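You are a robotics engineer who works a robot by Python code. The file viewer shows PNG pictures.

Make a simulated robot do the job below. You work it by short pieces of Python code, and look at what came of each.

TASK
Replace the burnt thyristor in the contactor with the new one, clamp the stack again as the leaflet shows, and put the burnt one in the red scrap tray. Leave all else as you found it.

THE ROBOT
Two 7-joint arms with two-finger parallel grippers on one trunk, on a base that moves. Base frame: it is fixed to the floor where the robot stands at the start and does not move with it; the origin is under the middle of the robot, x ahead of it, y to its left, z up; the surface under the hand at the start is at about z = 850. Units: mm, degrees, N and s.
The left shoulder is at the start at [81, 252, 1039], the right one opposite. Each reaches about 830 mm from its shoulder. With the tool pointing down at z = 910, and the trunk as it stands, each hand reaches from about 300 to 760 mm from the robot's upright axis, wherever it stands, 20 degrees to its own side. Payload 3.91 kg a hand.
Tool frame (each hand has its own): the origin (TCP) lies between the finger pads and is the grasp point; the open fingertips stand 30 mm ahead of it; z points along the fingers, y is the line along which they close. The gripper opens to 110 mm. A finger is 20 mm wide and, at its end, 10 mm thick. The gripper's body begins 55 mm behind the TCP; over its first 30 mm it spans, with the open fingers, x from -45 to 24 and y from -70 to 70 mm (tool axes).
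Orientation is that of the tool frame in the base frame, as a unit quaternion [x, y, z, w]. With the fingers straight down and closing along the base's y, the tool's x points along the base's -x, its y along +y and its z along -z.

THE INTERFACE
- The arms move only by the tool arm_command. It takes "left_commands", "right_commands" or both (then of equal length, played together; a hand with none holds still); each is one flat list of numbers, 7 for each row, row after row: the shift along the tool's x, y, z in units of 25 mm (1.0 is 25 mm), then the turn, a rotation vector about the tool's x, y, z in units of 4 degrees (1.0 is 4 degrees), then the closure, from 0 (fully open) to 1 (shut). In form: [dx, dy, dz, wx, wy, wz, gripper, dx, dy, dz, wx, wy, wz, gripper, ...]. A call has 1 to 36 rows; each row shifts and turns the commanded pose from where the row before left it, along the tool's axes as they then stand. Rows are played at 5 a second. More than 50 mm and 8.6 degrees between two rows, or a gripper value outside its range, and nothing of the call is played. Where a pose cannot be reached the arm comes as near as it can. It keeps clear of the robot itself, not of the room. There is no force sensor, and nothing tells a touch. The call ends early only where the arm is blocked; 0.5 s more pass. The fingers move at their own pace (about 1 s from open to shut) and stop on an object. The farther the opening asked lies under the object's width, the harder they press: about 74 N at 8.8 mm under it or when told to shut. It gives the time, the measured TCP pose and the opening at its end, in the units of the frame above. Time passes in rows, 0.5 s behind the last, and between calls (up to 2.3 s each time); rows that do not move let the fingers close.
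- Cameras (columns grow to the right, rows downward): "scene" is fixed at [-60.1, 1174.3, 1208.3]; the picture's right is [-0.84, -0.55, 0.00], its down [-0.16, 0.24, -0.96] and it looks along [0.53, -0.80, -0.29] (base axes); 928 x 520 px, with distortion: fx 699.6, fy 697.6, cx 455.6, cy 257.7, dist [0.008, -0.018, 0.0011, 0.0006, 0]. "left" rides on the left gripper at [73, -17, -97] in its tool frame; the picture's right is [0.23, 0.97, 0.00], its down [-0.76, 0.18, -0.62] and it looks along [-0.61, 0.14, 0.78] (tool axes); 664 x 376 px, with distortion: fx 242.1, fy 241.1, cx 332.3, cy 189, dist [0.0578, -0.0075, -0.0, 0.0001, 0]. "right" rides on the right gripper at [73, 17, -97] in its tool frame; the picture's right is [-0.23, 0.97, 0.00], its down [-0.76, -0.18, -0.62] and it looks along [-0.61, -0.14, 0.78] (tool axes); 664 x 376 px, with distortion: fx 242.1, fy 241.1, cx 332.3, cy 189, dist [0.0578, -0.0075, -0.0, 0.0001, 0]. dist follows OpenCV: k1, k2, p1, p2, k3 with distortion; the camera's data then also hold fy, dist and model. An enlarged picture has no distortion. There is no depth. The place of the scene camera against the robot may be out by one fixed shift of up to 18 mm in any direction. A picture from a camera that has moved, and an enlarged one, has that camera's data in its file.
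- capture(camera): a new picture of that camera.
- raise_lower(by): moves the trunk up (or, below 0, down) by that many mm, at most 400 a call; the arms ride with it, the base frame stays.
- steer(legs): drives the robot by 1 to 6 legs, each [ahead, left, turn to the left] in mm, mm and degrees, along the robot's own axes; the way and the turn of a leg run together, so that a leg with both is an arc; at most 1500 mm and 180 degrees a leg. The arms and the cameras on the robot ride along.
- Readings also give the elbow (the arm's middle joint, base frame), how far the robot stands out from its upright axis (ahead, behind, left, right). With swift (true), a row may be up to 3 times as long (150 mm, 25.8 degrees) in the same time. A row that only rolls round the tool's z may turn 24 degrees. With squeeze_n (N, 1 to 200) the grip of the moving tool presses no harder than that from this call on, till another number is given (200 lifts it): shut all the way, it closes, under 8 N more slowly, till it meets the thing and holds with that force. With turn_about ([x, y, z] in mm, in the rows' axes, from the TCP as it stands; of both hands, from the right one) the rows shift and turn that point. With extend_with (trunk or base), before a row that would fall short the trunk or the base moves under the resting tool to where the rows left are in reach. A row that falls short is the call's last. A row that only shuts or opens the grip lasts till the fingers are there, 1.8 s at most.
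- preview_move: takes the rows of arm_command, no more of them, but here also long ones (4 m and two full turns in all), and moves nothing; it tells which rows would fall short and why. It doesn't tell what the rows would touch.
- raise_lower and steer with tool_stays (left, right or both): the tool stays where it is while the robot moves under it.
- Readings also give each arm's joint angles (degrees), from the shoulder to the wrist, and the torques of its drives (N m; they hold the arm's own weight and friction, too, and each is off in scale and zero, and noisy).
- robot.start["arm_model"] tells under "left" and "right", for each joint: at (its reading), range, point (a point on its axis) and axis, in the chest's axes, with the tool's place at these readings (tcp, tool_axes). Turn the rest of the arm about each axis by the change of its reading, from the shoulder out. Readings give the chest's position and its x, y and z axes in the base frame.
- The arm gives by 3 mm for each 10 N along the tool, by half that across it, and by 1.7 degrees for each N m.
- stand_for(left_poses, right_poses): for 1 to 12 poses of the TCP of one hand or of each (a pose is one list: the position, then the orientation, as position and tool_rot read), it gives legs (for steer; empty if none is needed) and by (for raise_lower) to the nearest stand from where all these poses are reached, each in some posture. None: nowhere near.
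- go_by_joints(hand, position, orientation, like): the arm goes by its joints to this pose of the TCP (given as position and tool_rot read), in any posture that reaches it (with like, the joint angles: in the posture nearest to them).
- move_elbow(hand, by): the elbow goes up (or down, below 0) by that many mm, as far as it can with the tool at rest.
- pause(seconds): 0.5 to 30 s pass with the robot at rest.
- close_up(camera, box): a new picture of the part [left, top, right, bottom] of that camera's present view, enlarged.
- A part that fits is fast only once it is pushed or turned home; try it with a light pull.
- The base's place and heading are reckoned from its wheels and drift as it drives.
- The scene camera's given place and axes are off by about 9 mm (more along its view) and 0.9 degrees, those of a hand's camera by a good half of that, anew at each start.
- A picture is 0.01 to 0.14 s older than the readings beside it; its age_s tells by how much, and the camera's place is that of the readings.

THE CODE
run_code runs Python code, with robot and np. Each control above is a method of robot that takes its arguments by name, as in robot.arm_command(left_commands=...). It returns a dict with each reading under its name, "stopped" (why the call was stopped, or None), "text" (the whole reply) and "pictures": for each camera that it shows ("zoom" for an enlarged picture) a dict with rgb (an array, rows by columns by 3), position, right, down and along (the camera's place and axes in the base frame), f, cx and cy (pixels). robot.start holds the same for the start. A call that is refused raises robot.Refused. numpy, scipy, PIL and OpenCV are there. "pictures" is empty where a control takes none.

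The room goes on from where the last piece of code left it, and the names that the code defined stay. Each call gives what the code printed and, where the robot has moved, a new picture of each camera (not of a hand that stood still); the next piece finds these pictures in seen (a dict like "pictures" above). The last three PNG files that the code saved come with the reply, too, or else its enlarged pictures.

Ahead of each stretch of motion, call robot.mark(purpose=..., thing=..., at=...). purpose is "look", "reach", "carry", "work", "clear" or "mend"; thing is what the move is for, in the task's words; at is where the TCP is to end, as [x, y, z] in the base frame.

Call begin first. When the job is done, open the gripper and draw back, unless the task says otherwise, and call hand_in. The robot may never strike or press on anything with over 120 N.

Request:
begin()

```text
The code runs in /workdir/runs/start0.
time_s: 0.0
left_position: [336.0, 475.7, 1061.5]
left_tool_rot: [0.0, 1.0, 0.0, 0.0]
left_finger_gap: 109.8
left_joint angles: [59.3, 116.6, -5.0, 113.7, 121.5, -99.7, 19.2]
left_joint torques: [3.7, 12.12, 6.21, -4.03, -0.02, 0.08, 0.01]
left_elbow: [44.6, 553.3, 1181.5]
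right_position: [428.2, 60.2, 1061.8]
right_tool_rot: [0.0, 1.0, 0.0, 0.0]
right_finger_gap: 110.1
right_joint angles: [134.9, -1.4, -65.1, 85.0, 100.1, -115.2, 91.2]
right_joint torques: [14.23, 0.75, 9.29, -3.26, -0.01, -0.05, -0.06]
right_elbow: [403.2, -217.2, 1115.0]
trunk travel left (down, up): [-300.0, 214.0]
robot x, y, heading: [2.8, 1.1, 0.3]
stands out: [487.0, 316.0, 626.0, 315.0]
chest position: [63.6, -0.3, 1049.8]
chest axes: [[0.8328, 0.0, -0.5536], [0.0, 1.0, 0.0], [0.5536, 0.0, 0.8328]]
at 0 s; pictures: scene, right, left
```

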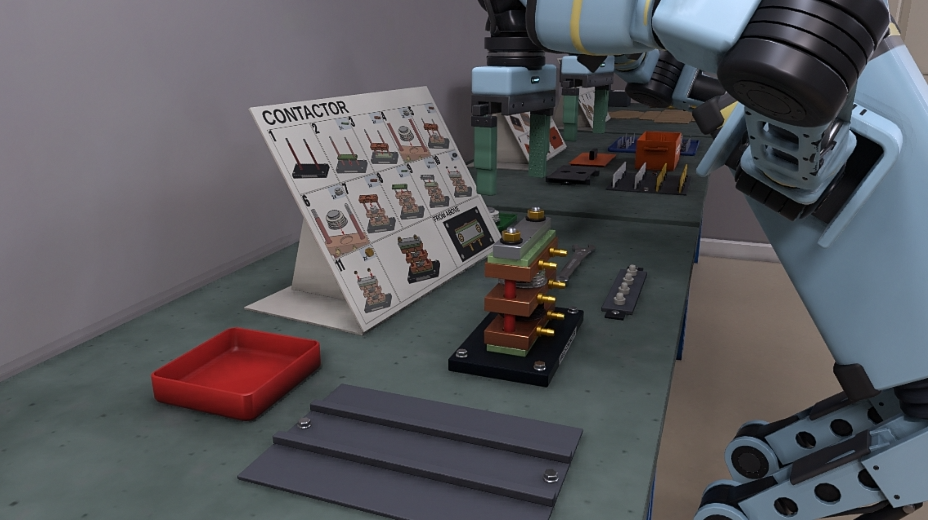

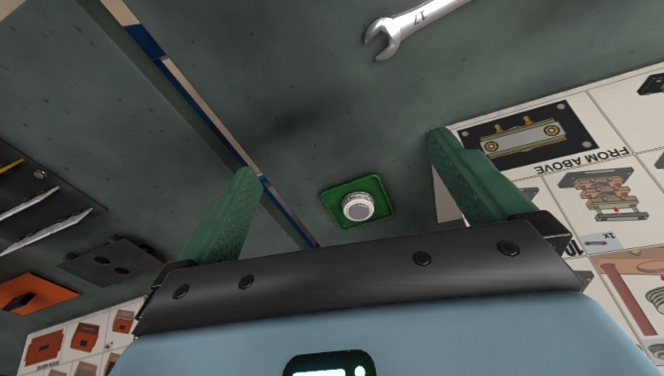

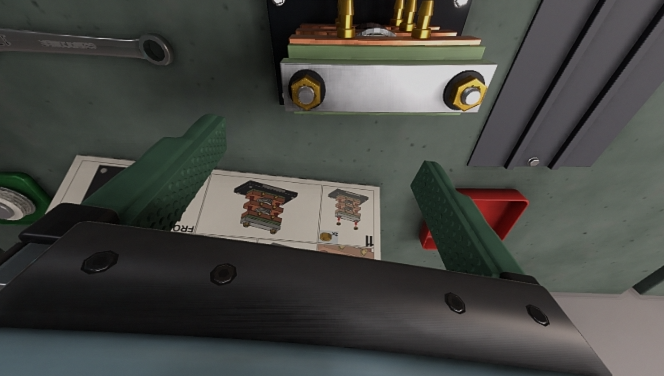

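```python
print(robot.start.keys())
print(robot.start['text'])
for k,p in robot.start['pictures'].items():
    print(k,{a:b for a,b in p.items() if a!='rgb'})
print(robot.start['arm_model'])
r=robot.close_up(camera='scene',box=[240,80,510,340])
r=robot.close_up(camera='scene',box=[430,190,670,400])
```

```text
dict_keys(['stopped', 'text', 'time_s', 'left_position', 'left_tool_rot', 'left_finger_gap', 'left_joint angles', 'left_joint torques', 'left_elbow', 'right_position', 'right_tool_rot', 'right_finger_gap', 'right_joint angles', 'right_joint torques', 'right_elbow', 'trunk travel left (down, up)', 'robot x, y, heading', 'stands out', 'chest position', 'chest axes', 'pictures', 'arm_model'])
time_s: 0.0
left_position: [336.0, 475.7, 1061.5]
left_tool_rot: [0.0, 1.0, 0.0, 0.0]
left_finger_gap: 109.8
left_joint angles: [59.3, 116.6, -5.0, 113.7, 121.5, -99.7, 19.2]
left_joint torques: [3.7, 12.12, 6.21, -4.03, -0.02, 0.08, 0.01]
left_elbow: [44.6, 553.3, 1181.5]
right_position: [428.2, 60.2, 1061.8]
right_tool_rot: [0.0, 1.0, 0.0, 0.0]
right_finger_gap: 110.1
right_joint angles: [134.9, -1.4, -65.1, 85.0, 100.1, -115.2, 91.2]
right_joint torques: [14.23, 0.75, 9.29, -3.26, -0.01, -0.05, -0.06]
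right_elbow: [403.2, -217.2, 1115.0]
trunk travel left (down, up): [-300.0, 214.0]
robot x, y, heading: [2.8, 1.1, 0.3]
stands out: [487.0, 316.0, 626.0, 315.0]
chest position: [63.6, -0.3, 1049.8]
chest axes: [[0.8328, 0.0, -0.5536], [0.0, 1.0, 0.0], [0.5536, 0.0, 0.8328]]
scene {'position': array([ -60.1, 1174.3, 1208.3]), 'right': array([-0.8356, -0.5494,  0.    ]), 'down': array([-0.1607,  0.2444, -0.9563]), 'along': array([ 0.5254, -0.799 , -0.2925]), 'f': 699.6, 'cx': 455.6, 'cy': 257.7, 'fy': 697.6, 'dist': array([ 0.008 , -0.018 ,  0.0011,  0.0006,  0.    ]), 'model': 'radial', 'age_s': 0.092}
right {'position': array([ 355.3,   76. , 1158.7]), 'right': array([2.273e-01, 9.738e-01, 5.000e-04]), 'down': array([ 0.7603, -0.1778,  0.6247]), 'along': array([ 0.6085, -0.1417, -0.7808]), 'f': 242.1, 'cx': 332.3, 'cy': 189.0, 'fy': 241.1, 'dist': array([ 0.0578, -0.0075, -0.    ,  0.0001,  0.    ]), 'model': 'radial', 'age_s': 0.034}
left {'position': array([ 262.9,  459.1, 1159. ]), 'right': array([-2.275e-01,  9.737e-01, -3.000e-04]), 'down': array([0.762 , 0.1782, 0.6225]), 'along': array([ 0.6063,  0.1414, -0.7825]), 'f': 242.1, 'cx': 332.3, 'cy': 189.0, 'fy': 241.1, 'dist': array([ 0.0578, -0.0075, -0.    ,  0.0001,  0.    ]), 'model': 'radial', 'age_s': 0.039}
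{'left': {'at': [59.29, 116.58, -5.03, 113.69, 121.45, -99.7, 19.16], 'range': [[-66.0, 170.0], [-23.0, 147.0], [-147.0, 147.0], [2.0, 144.0], [-164.0, 164.0], [-115.0, 115.0], [-172.0, 172.0]], 'point': [[20.0, 182.0, 0.0], [20.0, 252.0, 0.0], [-18.4, 341.3, 22.8], [-90.7, 550.8, 100.5], [-27.3, 544.1, 181.1], [115.2, 476.5, 318.1], [145.6, 476.5, 272.3]], 'axis': [[0.0, -1.0, 0.0], [0.5106, 0.0, 0.8598], [0.3847, -0.8943, -0.2285], [0.7212, 0.4457, -0.5303], [-0.6821, 0.3235, -0.6558], [-0.2733, -0.9446, -0.1817], [-0.5536, 0.0, 0.8328]], 'slides': [False, False, False, False, False, False, False], 'tcp': [220.4, 476.5, 159.9], 'tool_axes': [[-0.8328, 0.0, -0.5536], [0.0, 1.0, 0.0], [0.5536, 0.0, -0.8328]]}, 'right': {'at': [134.91, -1.42, -65.05, 84.98, 100.09, -115.17, 91.18], 'range': [[-66.0, 170.0], [-23.0, 147.0], [-147.0, 147.0], [2.0, 144.0], [-164.0, 164.0], [-115.0, 115.0], [-172.0, 172.0]], 'point': [[20.0, -182.0, 0.0], [20.0, -252.0, 0.0], [90.7, -249.5, 70.5], [246.2, -216.5, 243.4], [243.6, -129.2, 297.5], [191.2, 59.9, 369.2], [221.7, 59.8, 323.4]], 'axis': [[0.0, -1.0, 0.0], [0.7059, 0.0, -0.7083], [0.7081, 0.0248, 0.7057], [-0.6327, -0.4217, 0.6496], [-0.2506, 0.9051, 0.3435], [0.8323, 0.0202, 0.5539], [0.5541, -0.0005, -0.8325]], 'slides': [False, False, False, False, False, False, False], 'tcp': [296.5, 59.8, 211.0], 'tool_axes': [[-0.8325, 0.0004, -0.5541], [0.0007, 1.0, -0.0002], [0.5541, -0.0005, -0.8325]]}}
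at 0 s; pictures: 002_zoom.png, 003_zoom.png
```

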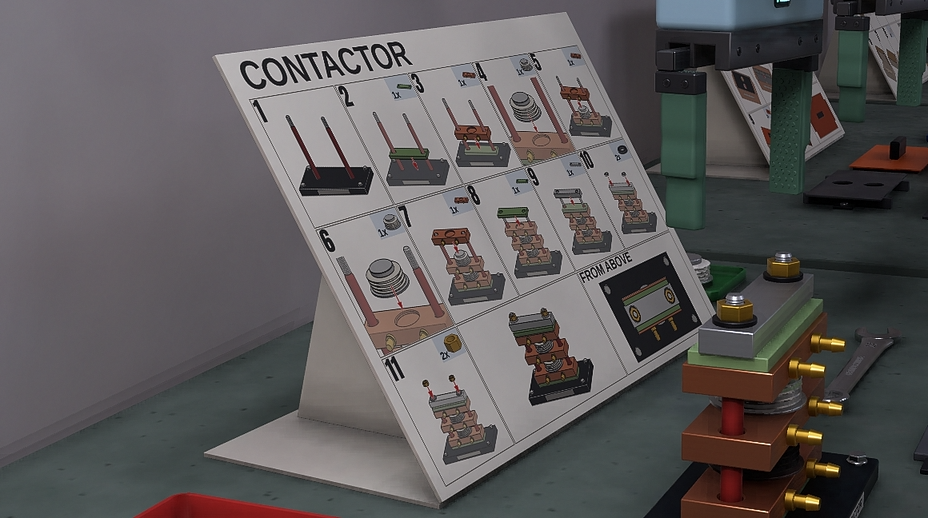

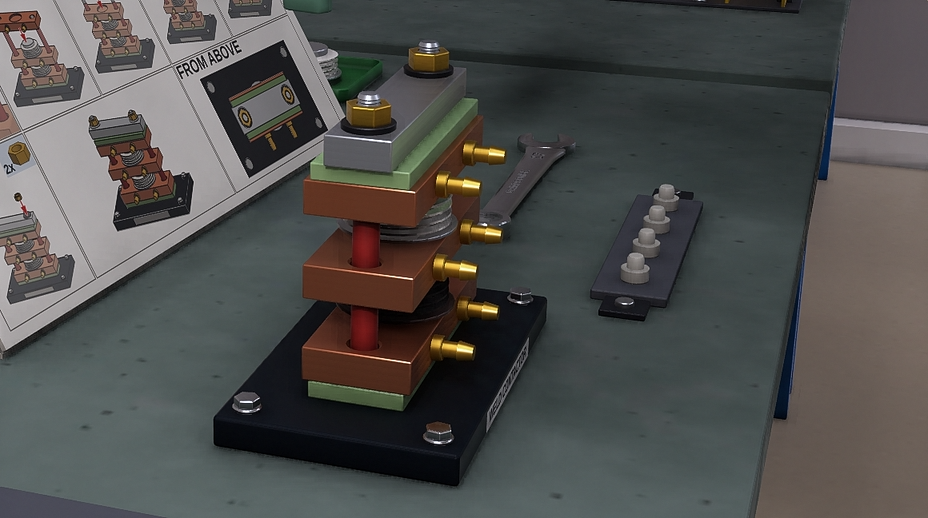

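```python
r=robot.close_up(camera='scene',box=[260,115,390,195])
r=robot.close_up(camera='scene',box=[360,95,490,175])
r=robot.close_up(camera='scene',box=[295,170,425,260])
```

```text
at 0 s; pictures: 004_zoom.png, 005_zoom.png, 006_zoom.png
```

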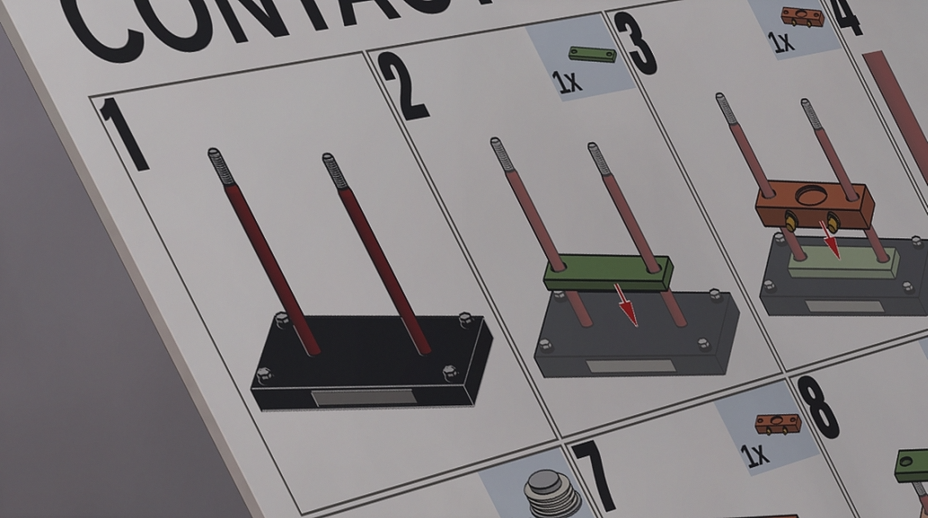

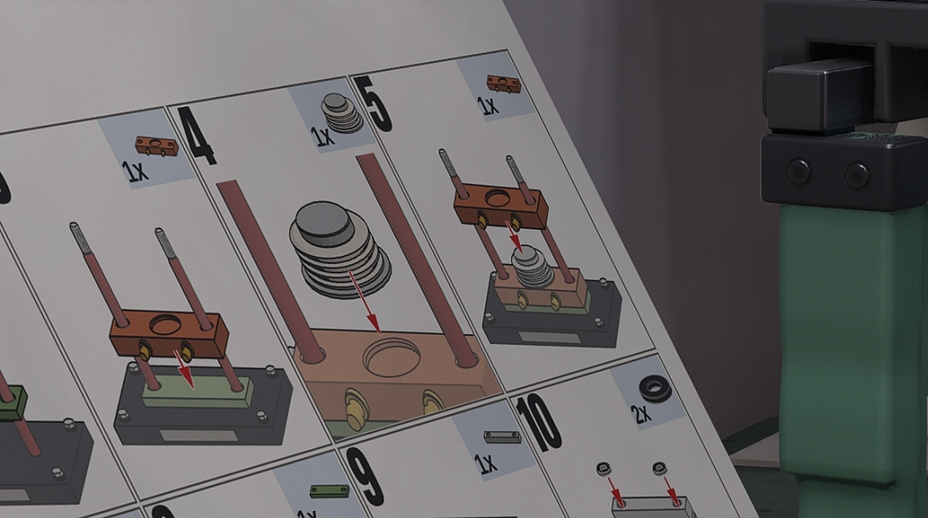

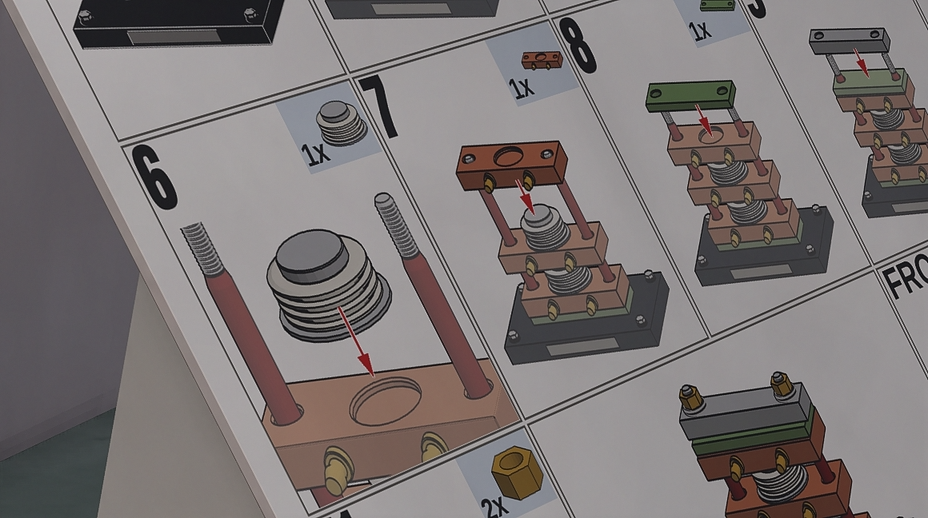

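```python
r=robot.close_up(camera='scene',box=[380,145,510,225])
r=robot.close_up(camera='scene',box=[330,225,480,325])
r=robot.close_up(camera='scene',box=[460,255,600,365])
```

```text
at 0 s; pictures: 007_zoom.png, 008_zoom.png, 009_zoom.png
```

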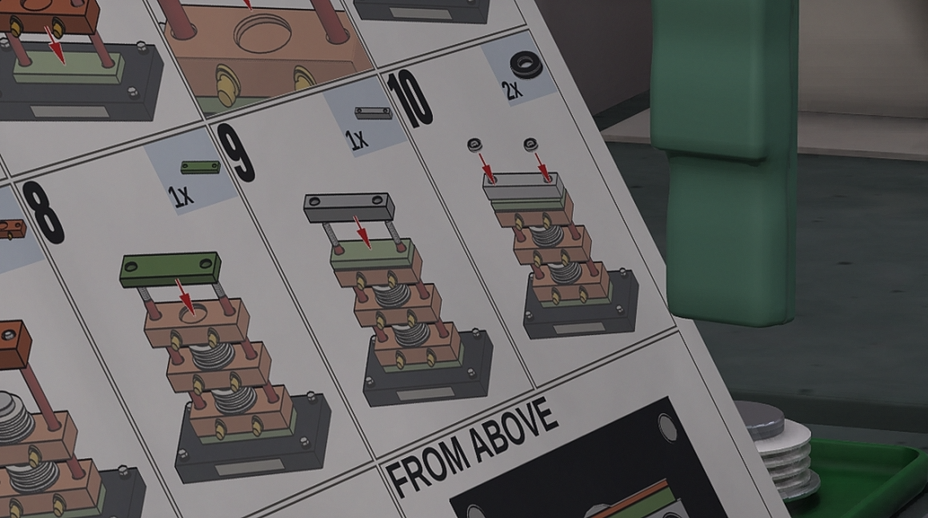

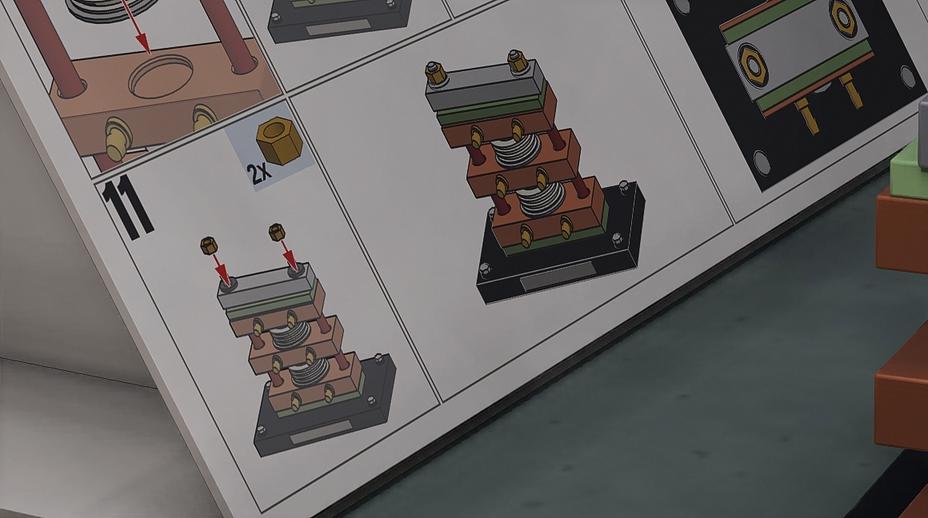

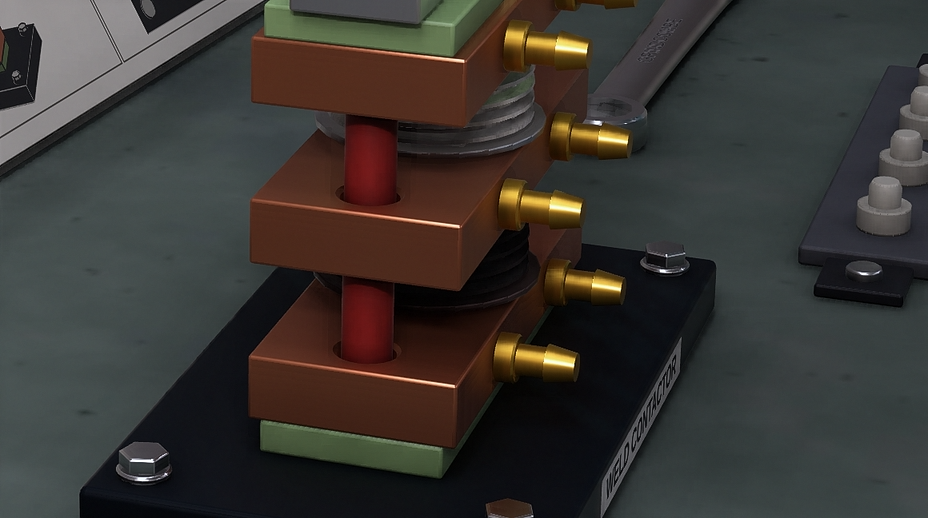

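```python
r=robot.close_up(camera='scene',box=[470,195,590,275])
r=robot.close_up(camera='scene',box=[560,235,690,325])
r=robot.close_up(camera='scene',box=[130,310,600,520])
```

```text
at 0 s; pictures: 010_zoom.png, 011_zoom.png, 012_zoom.png
```

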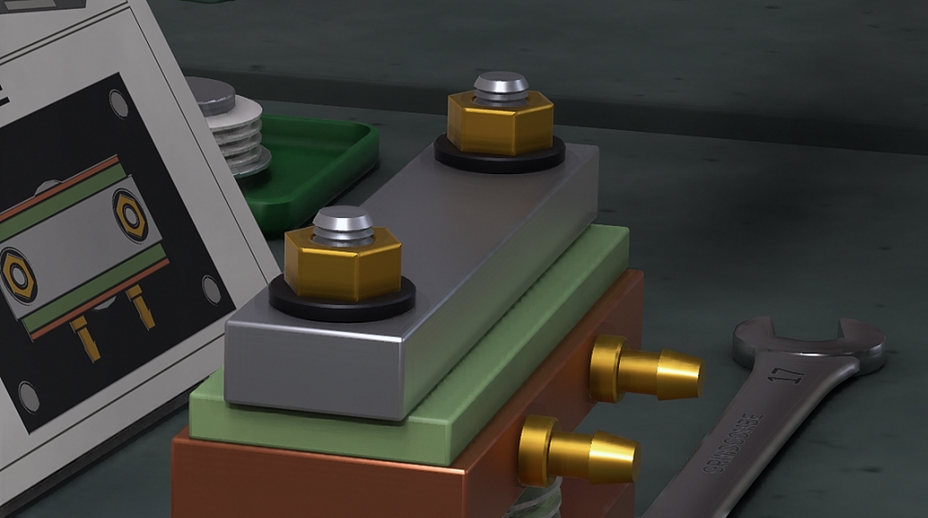

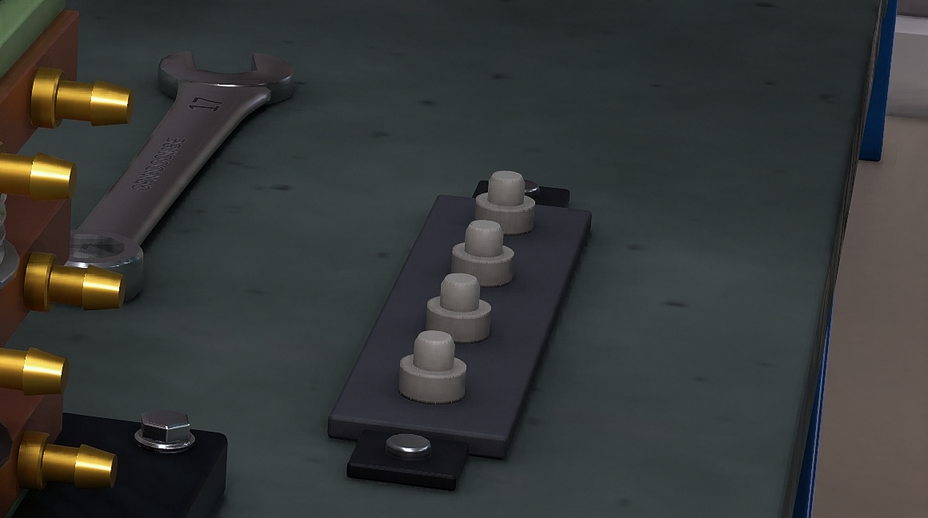

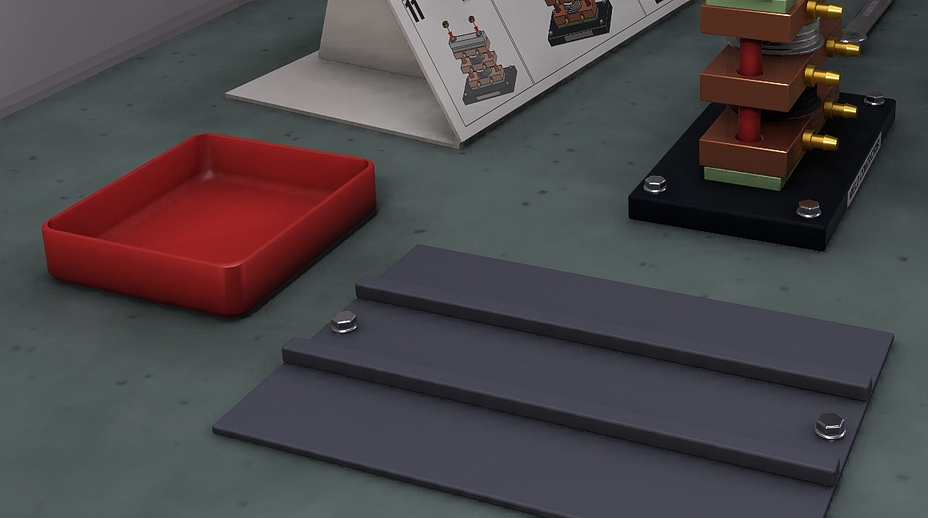

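```python
r=robot.close_up(camera='left',box=[260,0,510,140])
r=robot.close_up(camera='right',box=[300,160,420,240])
r=robot.close_up(camera='right',box=[340,0,500,90])
```

```text
at 0 s; pictures: 013_zoom.png, 014_zoom.png, 015_zoom.png
```

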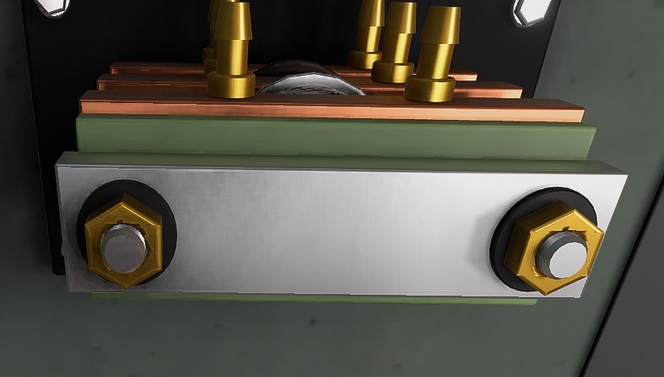

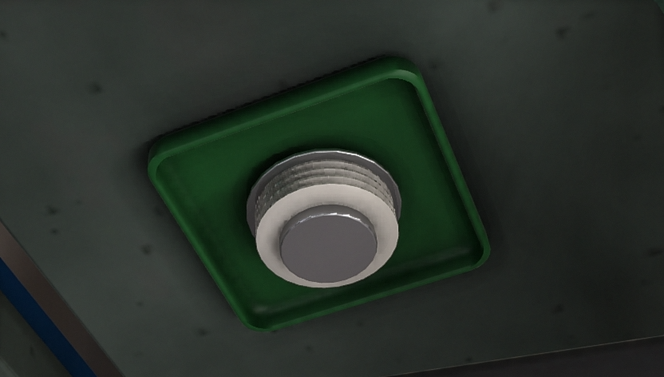

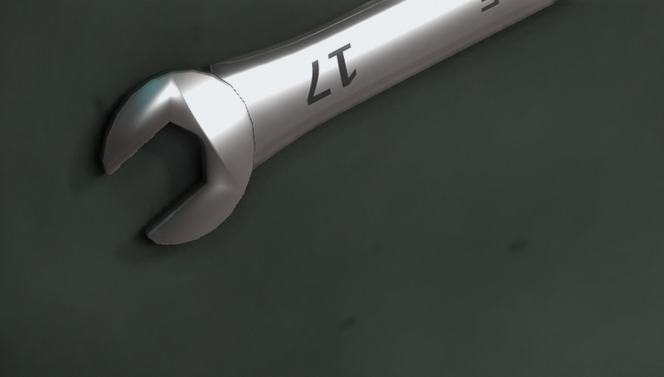

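```python
import cv2, json
from scipy.spatial.transform import Rotation as Rot
from scipy.optimize import least_squares
from PIL import Image, ImageDraw
np.set_printoptions(precision=2,suppress=True,linewidth=160)
def KD(p):
    K=np.array([[p['f'],0,p['cx']],[0,p.get('fy',p['f']),p['cy']],[0,0,1.]])
    D=np.array(p['dist'],float) if p.get('dist') is not None else np.zeros(5)
    return K,D
def camR(p):
    M=np.array([p['right'],p['down'],p['along']],float)
    U,_,Vt=np.linalg.svd(M); return U@Vt
def ray(p,u,v):
    K,D=KD(p)
    x=cv2.undistortPointsIter(np.array([[[u,v]]],float),K,D,None,None,(cv2.TERM_CRITERIA_COUNT,50,0)).ravel()
    d=camR(p).T@np.array([x[0],x[1],1.]); return np.array(p['position'],float),d/np.linalg.norm(d)
def proj(p,P):
    P=np.atleast_2d(np.array(P,float)); K,D=KD(p)
    Q=(P-np.array(p['position']))@camR(p).T
    return cv2.projectPoints(Q.reshape(-1,1,3),np.zeros(3),np.zeros(3),K,D)[0].reshape(-1,2)
def onz(p,u,v,z):
    o,d=ray(p,u,v); return o+d*(z-o[2])/d[2]
def tri(*obs):
    A=np.zeros((3,3));b=np.zeros(3);L=[]
    for p,u,v in obs:
        o,d=ray(p,u,v);M=np.eye(3)-np.outer(d,d);A+=M;b+=M@o;L.append((o,M))
    X=np.linalg.solve(A,b)
    return X,[round(float(np.linalg.norm(M@(X-o))),2) for o,M in L]
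def zoom(cam,box):
    return robot.close_up(camera=cam,box=list(box))['pictures']['zoom']
S0=robot.start['pictures']
zs_top=zoom('scene',[470,195,590,275]); zl_top=zoom('left',[260,0,510,140])
print({a:b for a,b in zs_top.items() if a!='rgb'})
print({a:b for a,b in zl_top.items() if a!='rgb'})
print('rodL',tri((zs_top,343,212),(zl_top,567,260)))
print('rodR',tri((zs_top,501,76),(zl_top,122,250)))
print('bar corner near-left',tri((zs_top,404,338),(zl_top,628,174)))
print('bar corner far-left',tri((zs_top,226,321),(zl_top,582,297)))
print('bar corner near-right',tri((zs_top,599,146),(zl_top,55,165)))
sc=S0['scene']
for n,(u,v) in dict(tray1=(250,420),tray2=(320,363),tray3=(155,398),rest1=(238,478),rest2=(342,385),rest3=(583,429),base1=(449,370),base2=(547,387),base3=(583,322),peg1=(619,300),peg4=(632,274),spanO=(583,250),leaf1=(363,334)).items():
    print(n,onz(sc,u,v,850))
```

```text
{'position': array([ -60.1, 1174.3, 1208.3]), 'right': array([-0.84, -0.55,  0.  ]), 'down': array([-0.16,  0.24, -0.96]), 'along': array([ 0.53, -0.8 , -0.29]), 'f': 4523.1, 'cx': -16.7, 'cy': 406.3, 'age_s': 0.092}
{'position': array([ 262.9,  459.1, 1159. ]), 'right': array([-0.23,  0.97, -0.  ]), 'down': array([0.76, 0.18, 0.62]), 'along': array([ 0.61,  0.14, -0.78]), 'f': 657.9, 'cx': 194.9, 'cy': 502.3, 'age_s': 0.039}
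rodL (array([ 287.36,  542.19, 1022.66]), [2.24, 2.24])
rodR (array([ 304.38,  453.62, 1026.39]), [2.64, 2.64])
bar corner near-left (array([ 270.54,  553.8 , 1006.8 ]), [3.3, 3.3])
bar corner far-left (array([ 297.85,  560.69, 1006.7 ]), [1.73, 1.73])
bar corner near-right (array([ 294.29,  436.49, 1011.22]), [4.25, 4.25])
tray1 [450.56 769.86 850.  ]
tray2 [483.91 636.31 850.  ]
tray3 [570.05 794.11 850.  ]
rest1 [382.95 841.75 850.  ]
rest2 [424.75 663.68 850.  ]
rest3 [167.08 603.77 850.  ]
base1 [347.25 568.59 850.  ]
base2 [234.92 544.37 850.  ]
base3 [277.51 349.02 850.  ]
peg1 [267.84 241.23 850.  ]
peg4 [294.1  113.67 850.  ]
spanO [416.62  28.25 850.  ]
leaf1 [497.98 542.94 850.  ]
at 0 s; pictures: 016_zoom.png, 017_zoom.png
```

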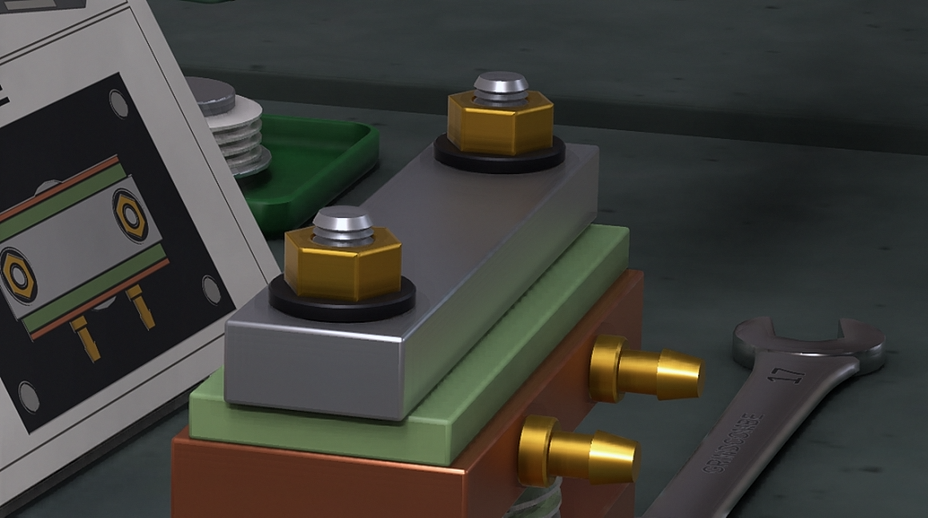

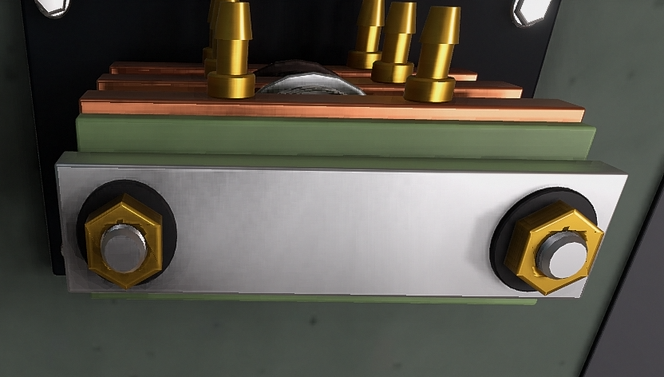

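```python
def pose(r,h): return np.array(r[h+'_position'],float),Rot.from_quat(r[h+'_tool_rot']).as_matrix()
def overlay(p,pts,name,lines=(),scale=1,col=(255,0,0)):
    im=Image.fromarray(p['rgb']).convert('RGB')
    if scale!=1: im=im.resize((int(im.width*scale),int(im.height*scale)),Image.LANCZOS)
    d=ImageDraw.Draw(im)
    f=lambda q:(q+0.5)*scale-0.5
    if len(pts):
        for u,v in f(proj(p,pts)):
            d.line([u-4,v,u+4,v],fill=col);d.line([u,v-4,u,v+4],fill=col)
    for L in lines:
        q=f(proj(p,L)); d.line([tuple(x) for x in q],fill=(0,255,255))
    if name: im.save(name)
    return im
P,Rm=pose(robot.start,'left')
tips=np.array([[x,s*y,30] for s in(-1,1) for x in(-10,10) for y in(55,65)])
W=P+tips@Rm.T
za=zoom('left',[150,90,270,200]); zb=zoom('left',[380,140,500,250]); zc=zoom('scene',[455,60,575,210])
overlay(za,W,'a.png');overlay(zb,W,'b.png');overlay(zc,W,'c.png')
```

```text
at 0 s; pictures: a.png, b.png, c.png
```

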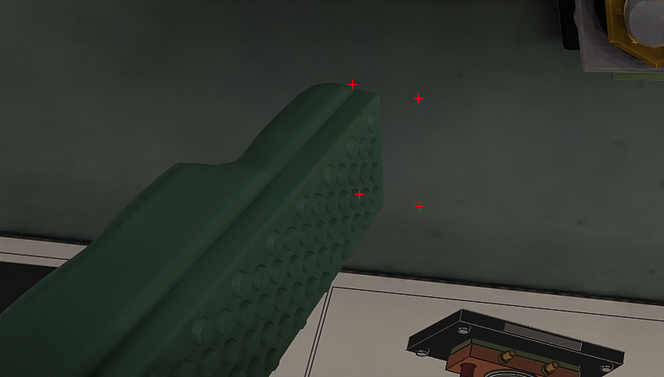

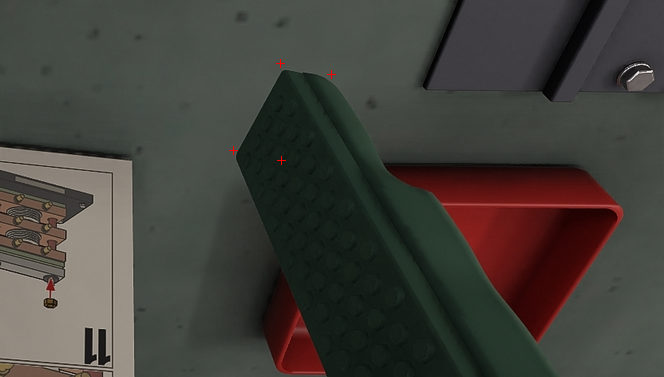

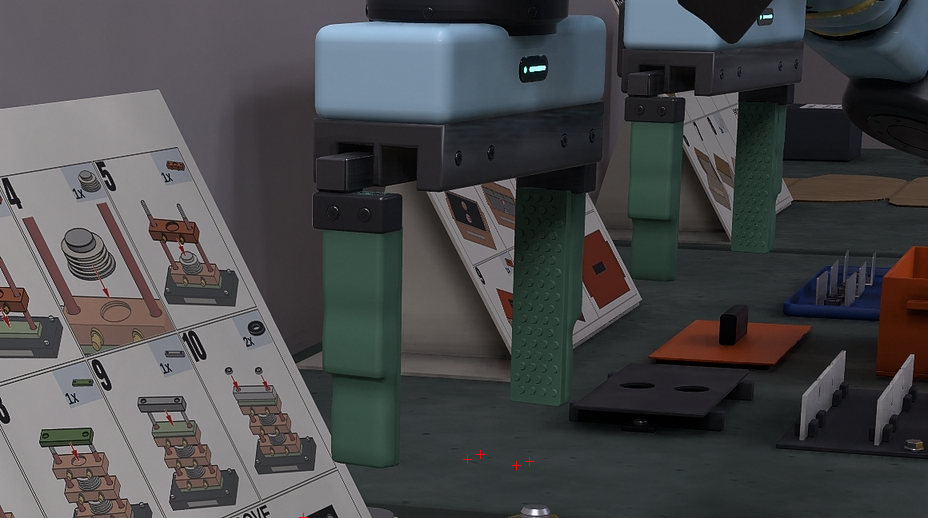

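```python
def mosaic(cam,box,scale,tile=None):
    """undistorted high-res pinhole picture built from enlarged tiles"""
    W0,H0=(928,520) if cam=='scene' else (664,376)
    tw,th=W0/scale,H0/scale
    nx=int(np.ceil((box[2]-box[0])/(tw*0.85)));ny=int(np.ceil((box[3]-box[1])/(th*0.85)))
    xs=np.linspace(box[0],max(box[0],box[2]-tw),nx);ys=np.linspace(box[1],max(box[1],box[3]-th),ny)
    T=[zoom(cam,[int(x),int(y),int(min(W0,x+tw)),int(min(H0,y+th))]) for y in ys for x in xs]
    f=(699.6 if cam=='scene' else 242.1)*scale
    x0=min(-t['cx']/t['f'] for t in T);x1=max((t['rgb'].shape[1]-t['cx'])/t['f'] for t in T)
    y0=min(-t['cy']/t['f'] for t in T);y1=max((t['rgb'].shape[0]-t['cy'])/t['f'] for t in T)
    Wd,Hd=int((x1-x0)*f),int((y1-y0)*f);cx,cy=-x0*f,-y0*f
    out=np.zeros((Hd,Wd,3),np.float32);wt=np.zeros((Hd,Wd),np.float32)
    for t in T:
        s=f/t['f'];M=np.array([[s,0,cx-s*t['cx']],[0,s,cy-s*t['cy']]])
        h,w=t['rgb'].shape[:2]
        yy,xx=np.mgrid[:h,:w];m=np.minimum(np.minimum(xx,w-1-xx),np.minimum(yy,h-1-yy)).astype(np.float32)
        m=np.clip(m-1,0,30)**2
        mw=cv2.warpAffine(m,M,(Wd,Hd))
        out+=cv2.warpAffine(t['rgb'].astype(np.float32),M,(Wd,Hd),flags=cv2.INTER_CUBIC,borderMode=cv2.BORDER_REPLICATE)*mw[...,None];wt+=mw
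    p={k:T[0][k] for k in('position','right','down','along')}
    p.update(rgb=np.clip(out/np.maximum(wt,1e-6)[...,None],0,255).astype(np.uint8),f=f,cx=cx,cy=cy)
    return p
def save(p,name): Image.fromarray(p['rgb']).save(name)
mL0=mosaic('left',[0,0,664,300],2.5); mR0=mosaic('right',[0,0,664,376],2.5); mS0=mosaic('scene',[130,40,760,520],3)
save(mL0,'mL0.png');save(mR0,'mR0.png');save(mS0,'mS0.png')
for m in (mL0,mR0,mS0): print(m['rgb'].shape,m['f'],m['cx'],m['cy'])
```

```text
(737, 1595, 3) 605.25 799.2161796092595 462.17486228127024
(919, 1599, 3) 605.25 800.9195899209485 462.17486228127024
(1443, 1895, 3) 2098.8 980.6562866199214 655.7555843035792
at 0 s; pictures: mL0.png, mR0.png, mS0.png
```

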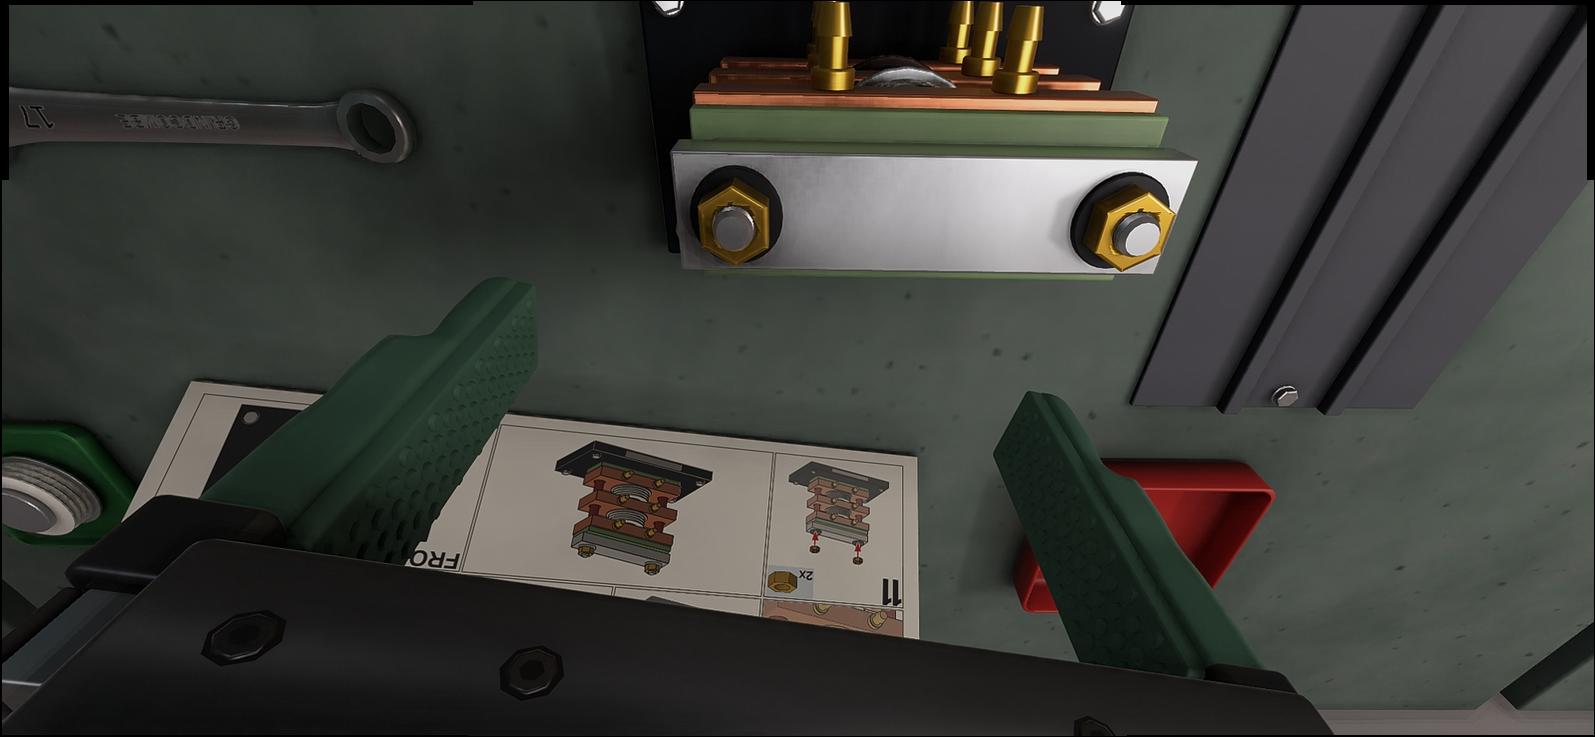

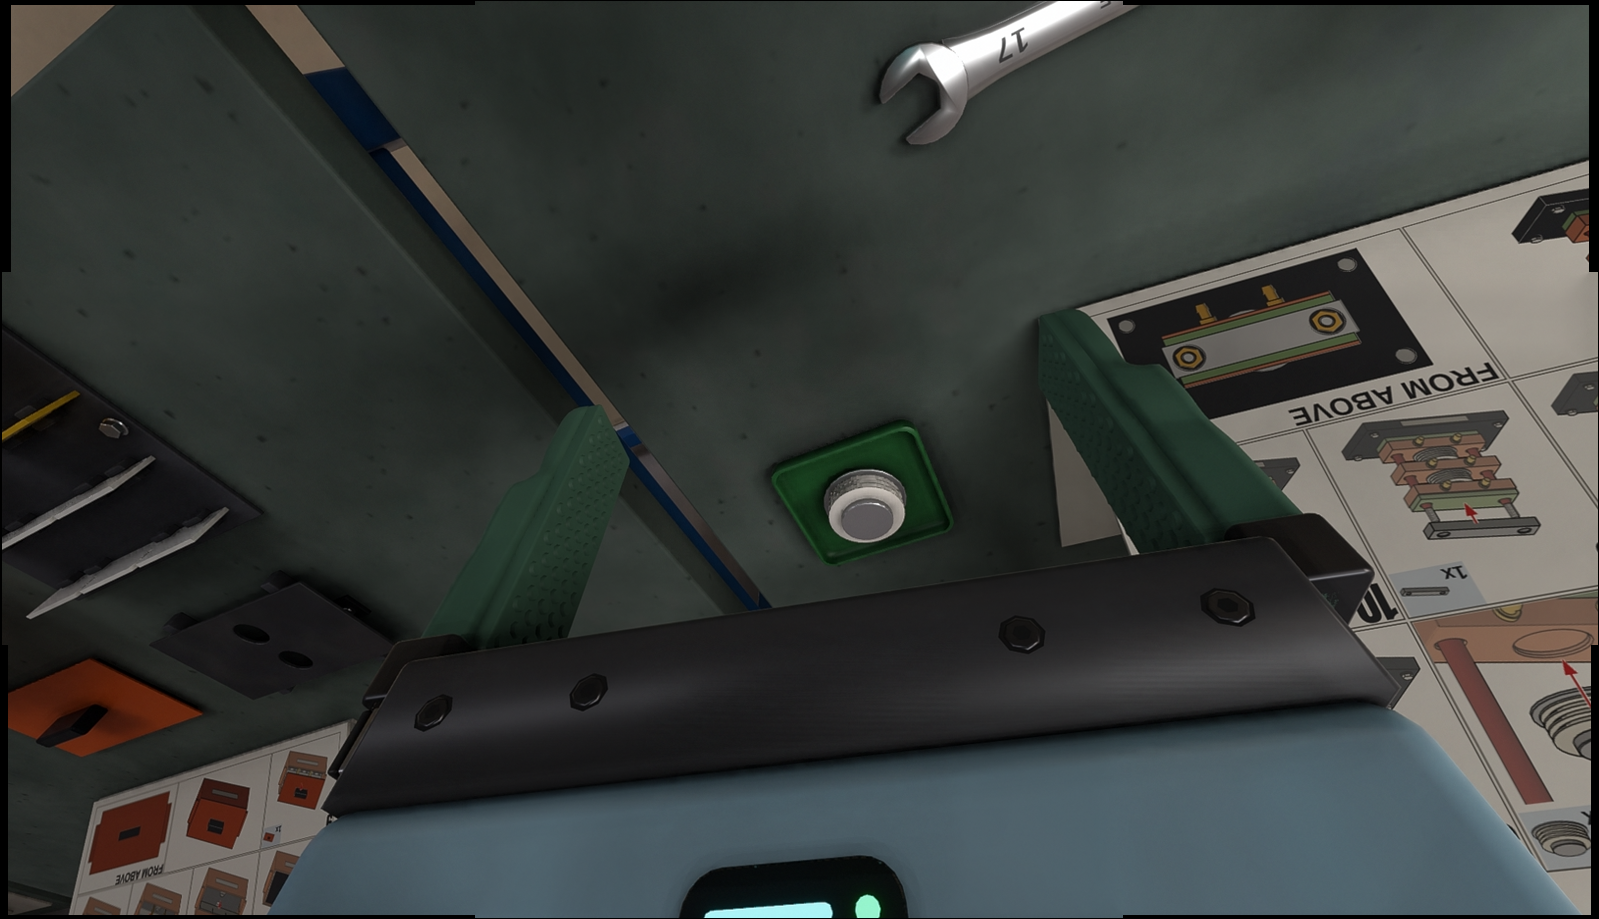

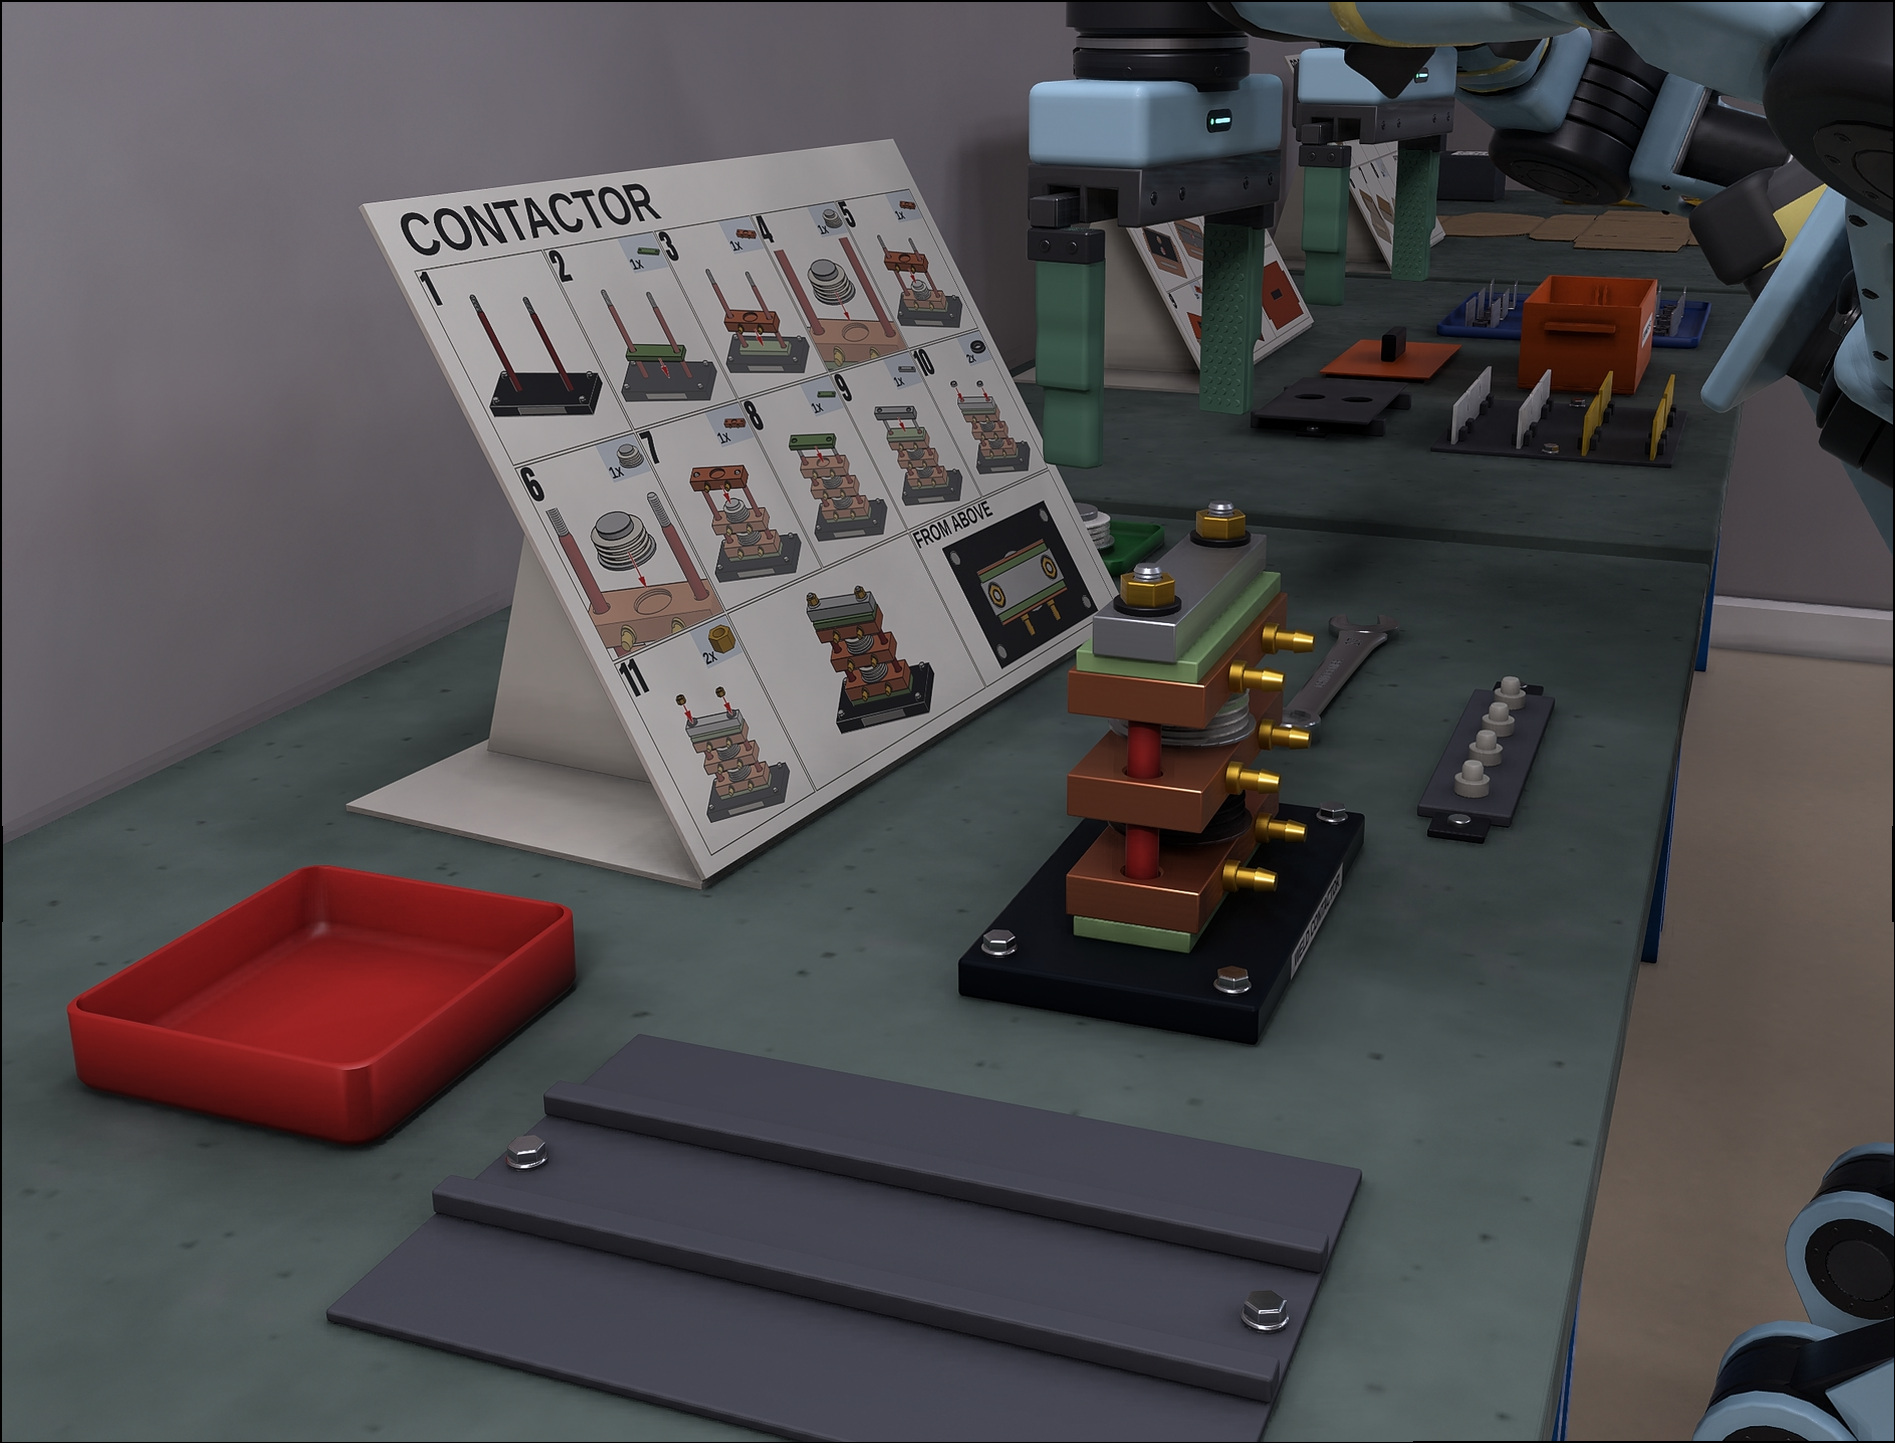

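```python
CAL={'left':np.zeros(6),'right':np.zeros(6),'scene':np.zeros(6)}
def corr(p,cam,c=None):
    c=CAL[cam] if c is None else c
    R0=camR(p); R1=Rot.from_rotvec(np.radians(c[3:])).as_matrix()@R0
    q=dict(p); q['position']=np.array(p['position'],float)+R0.T@c[:3]; q['right'],q['down'],q['along']=R1
    return q
def fproj(p,c,X):
    R0=camR(p); R1=Rot.from_rotvec(np.radians(c[3:])).as_matrix()@R0
    Q=(np.atleast_2d(X)-np.array(p['position'])-R0.T@c[:3])@R1.T
    return np.c_[p['f']*Q[:,0]/Q[:,2]+p['cx'],p['f']*Q[:,1]/Q[:,2]+p['cy']]
PL,RL=pose(robot.start,'left');PR,RR=pose(robot.start,'right')
zfl=zoom('scene',[465,165,555,205]); zfr=zoom('scene',[555,110,625,145])
zra=zoom('right',[215,150,295,215]); zrb=zoom('right',[400,110,480,175])
def sheet(ps,name):
    ims=[Image.fromarray(p['rgb']) if isinstance(p,dict) else p for p in ps]
    W=max(i.width for i in ims);H=sum(i.height for i in ims)
    o=Image.new('RGB',(W,H));y=0
    for i in ims:o.paste(i,(0,y));y+=i.height
    o.save(name)
def bright(p,g=0.6):
    q=dict(p);q['rgb']=(255*(p['rgb']/255.)**g).astype(np.uint8);return q
sheet([bright(zfl),bright(zfr)],'a.png');save(bright(zra),'b.png');save(bright(zrb),'c.png')
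print(zfl['rgb'].shape,zfr['rgb'].shape,zra['rgb'].shape)
```

```text
(518, 928, 3) (518, 928, 3) (377, 664, 3)
at 0 s; pictures: a.png, b.png, c.png
```

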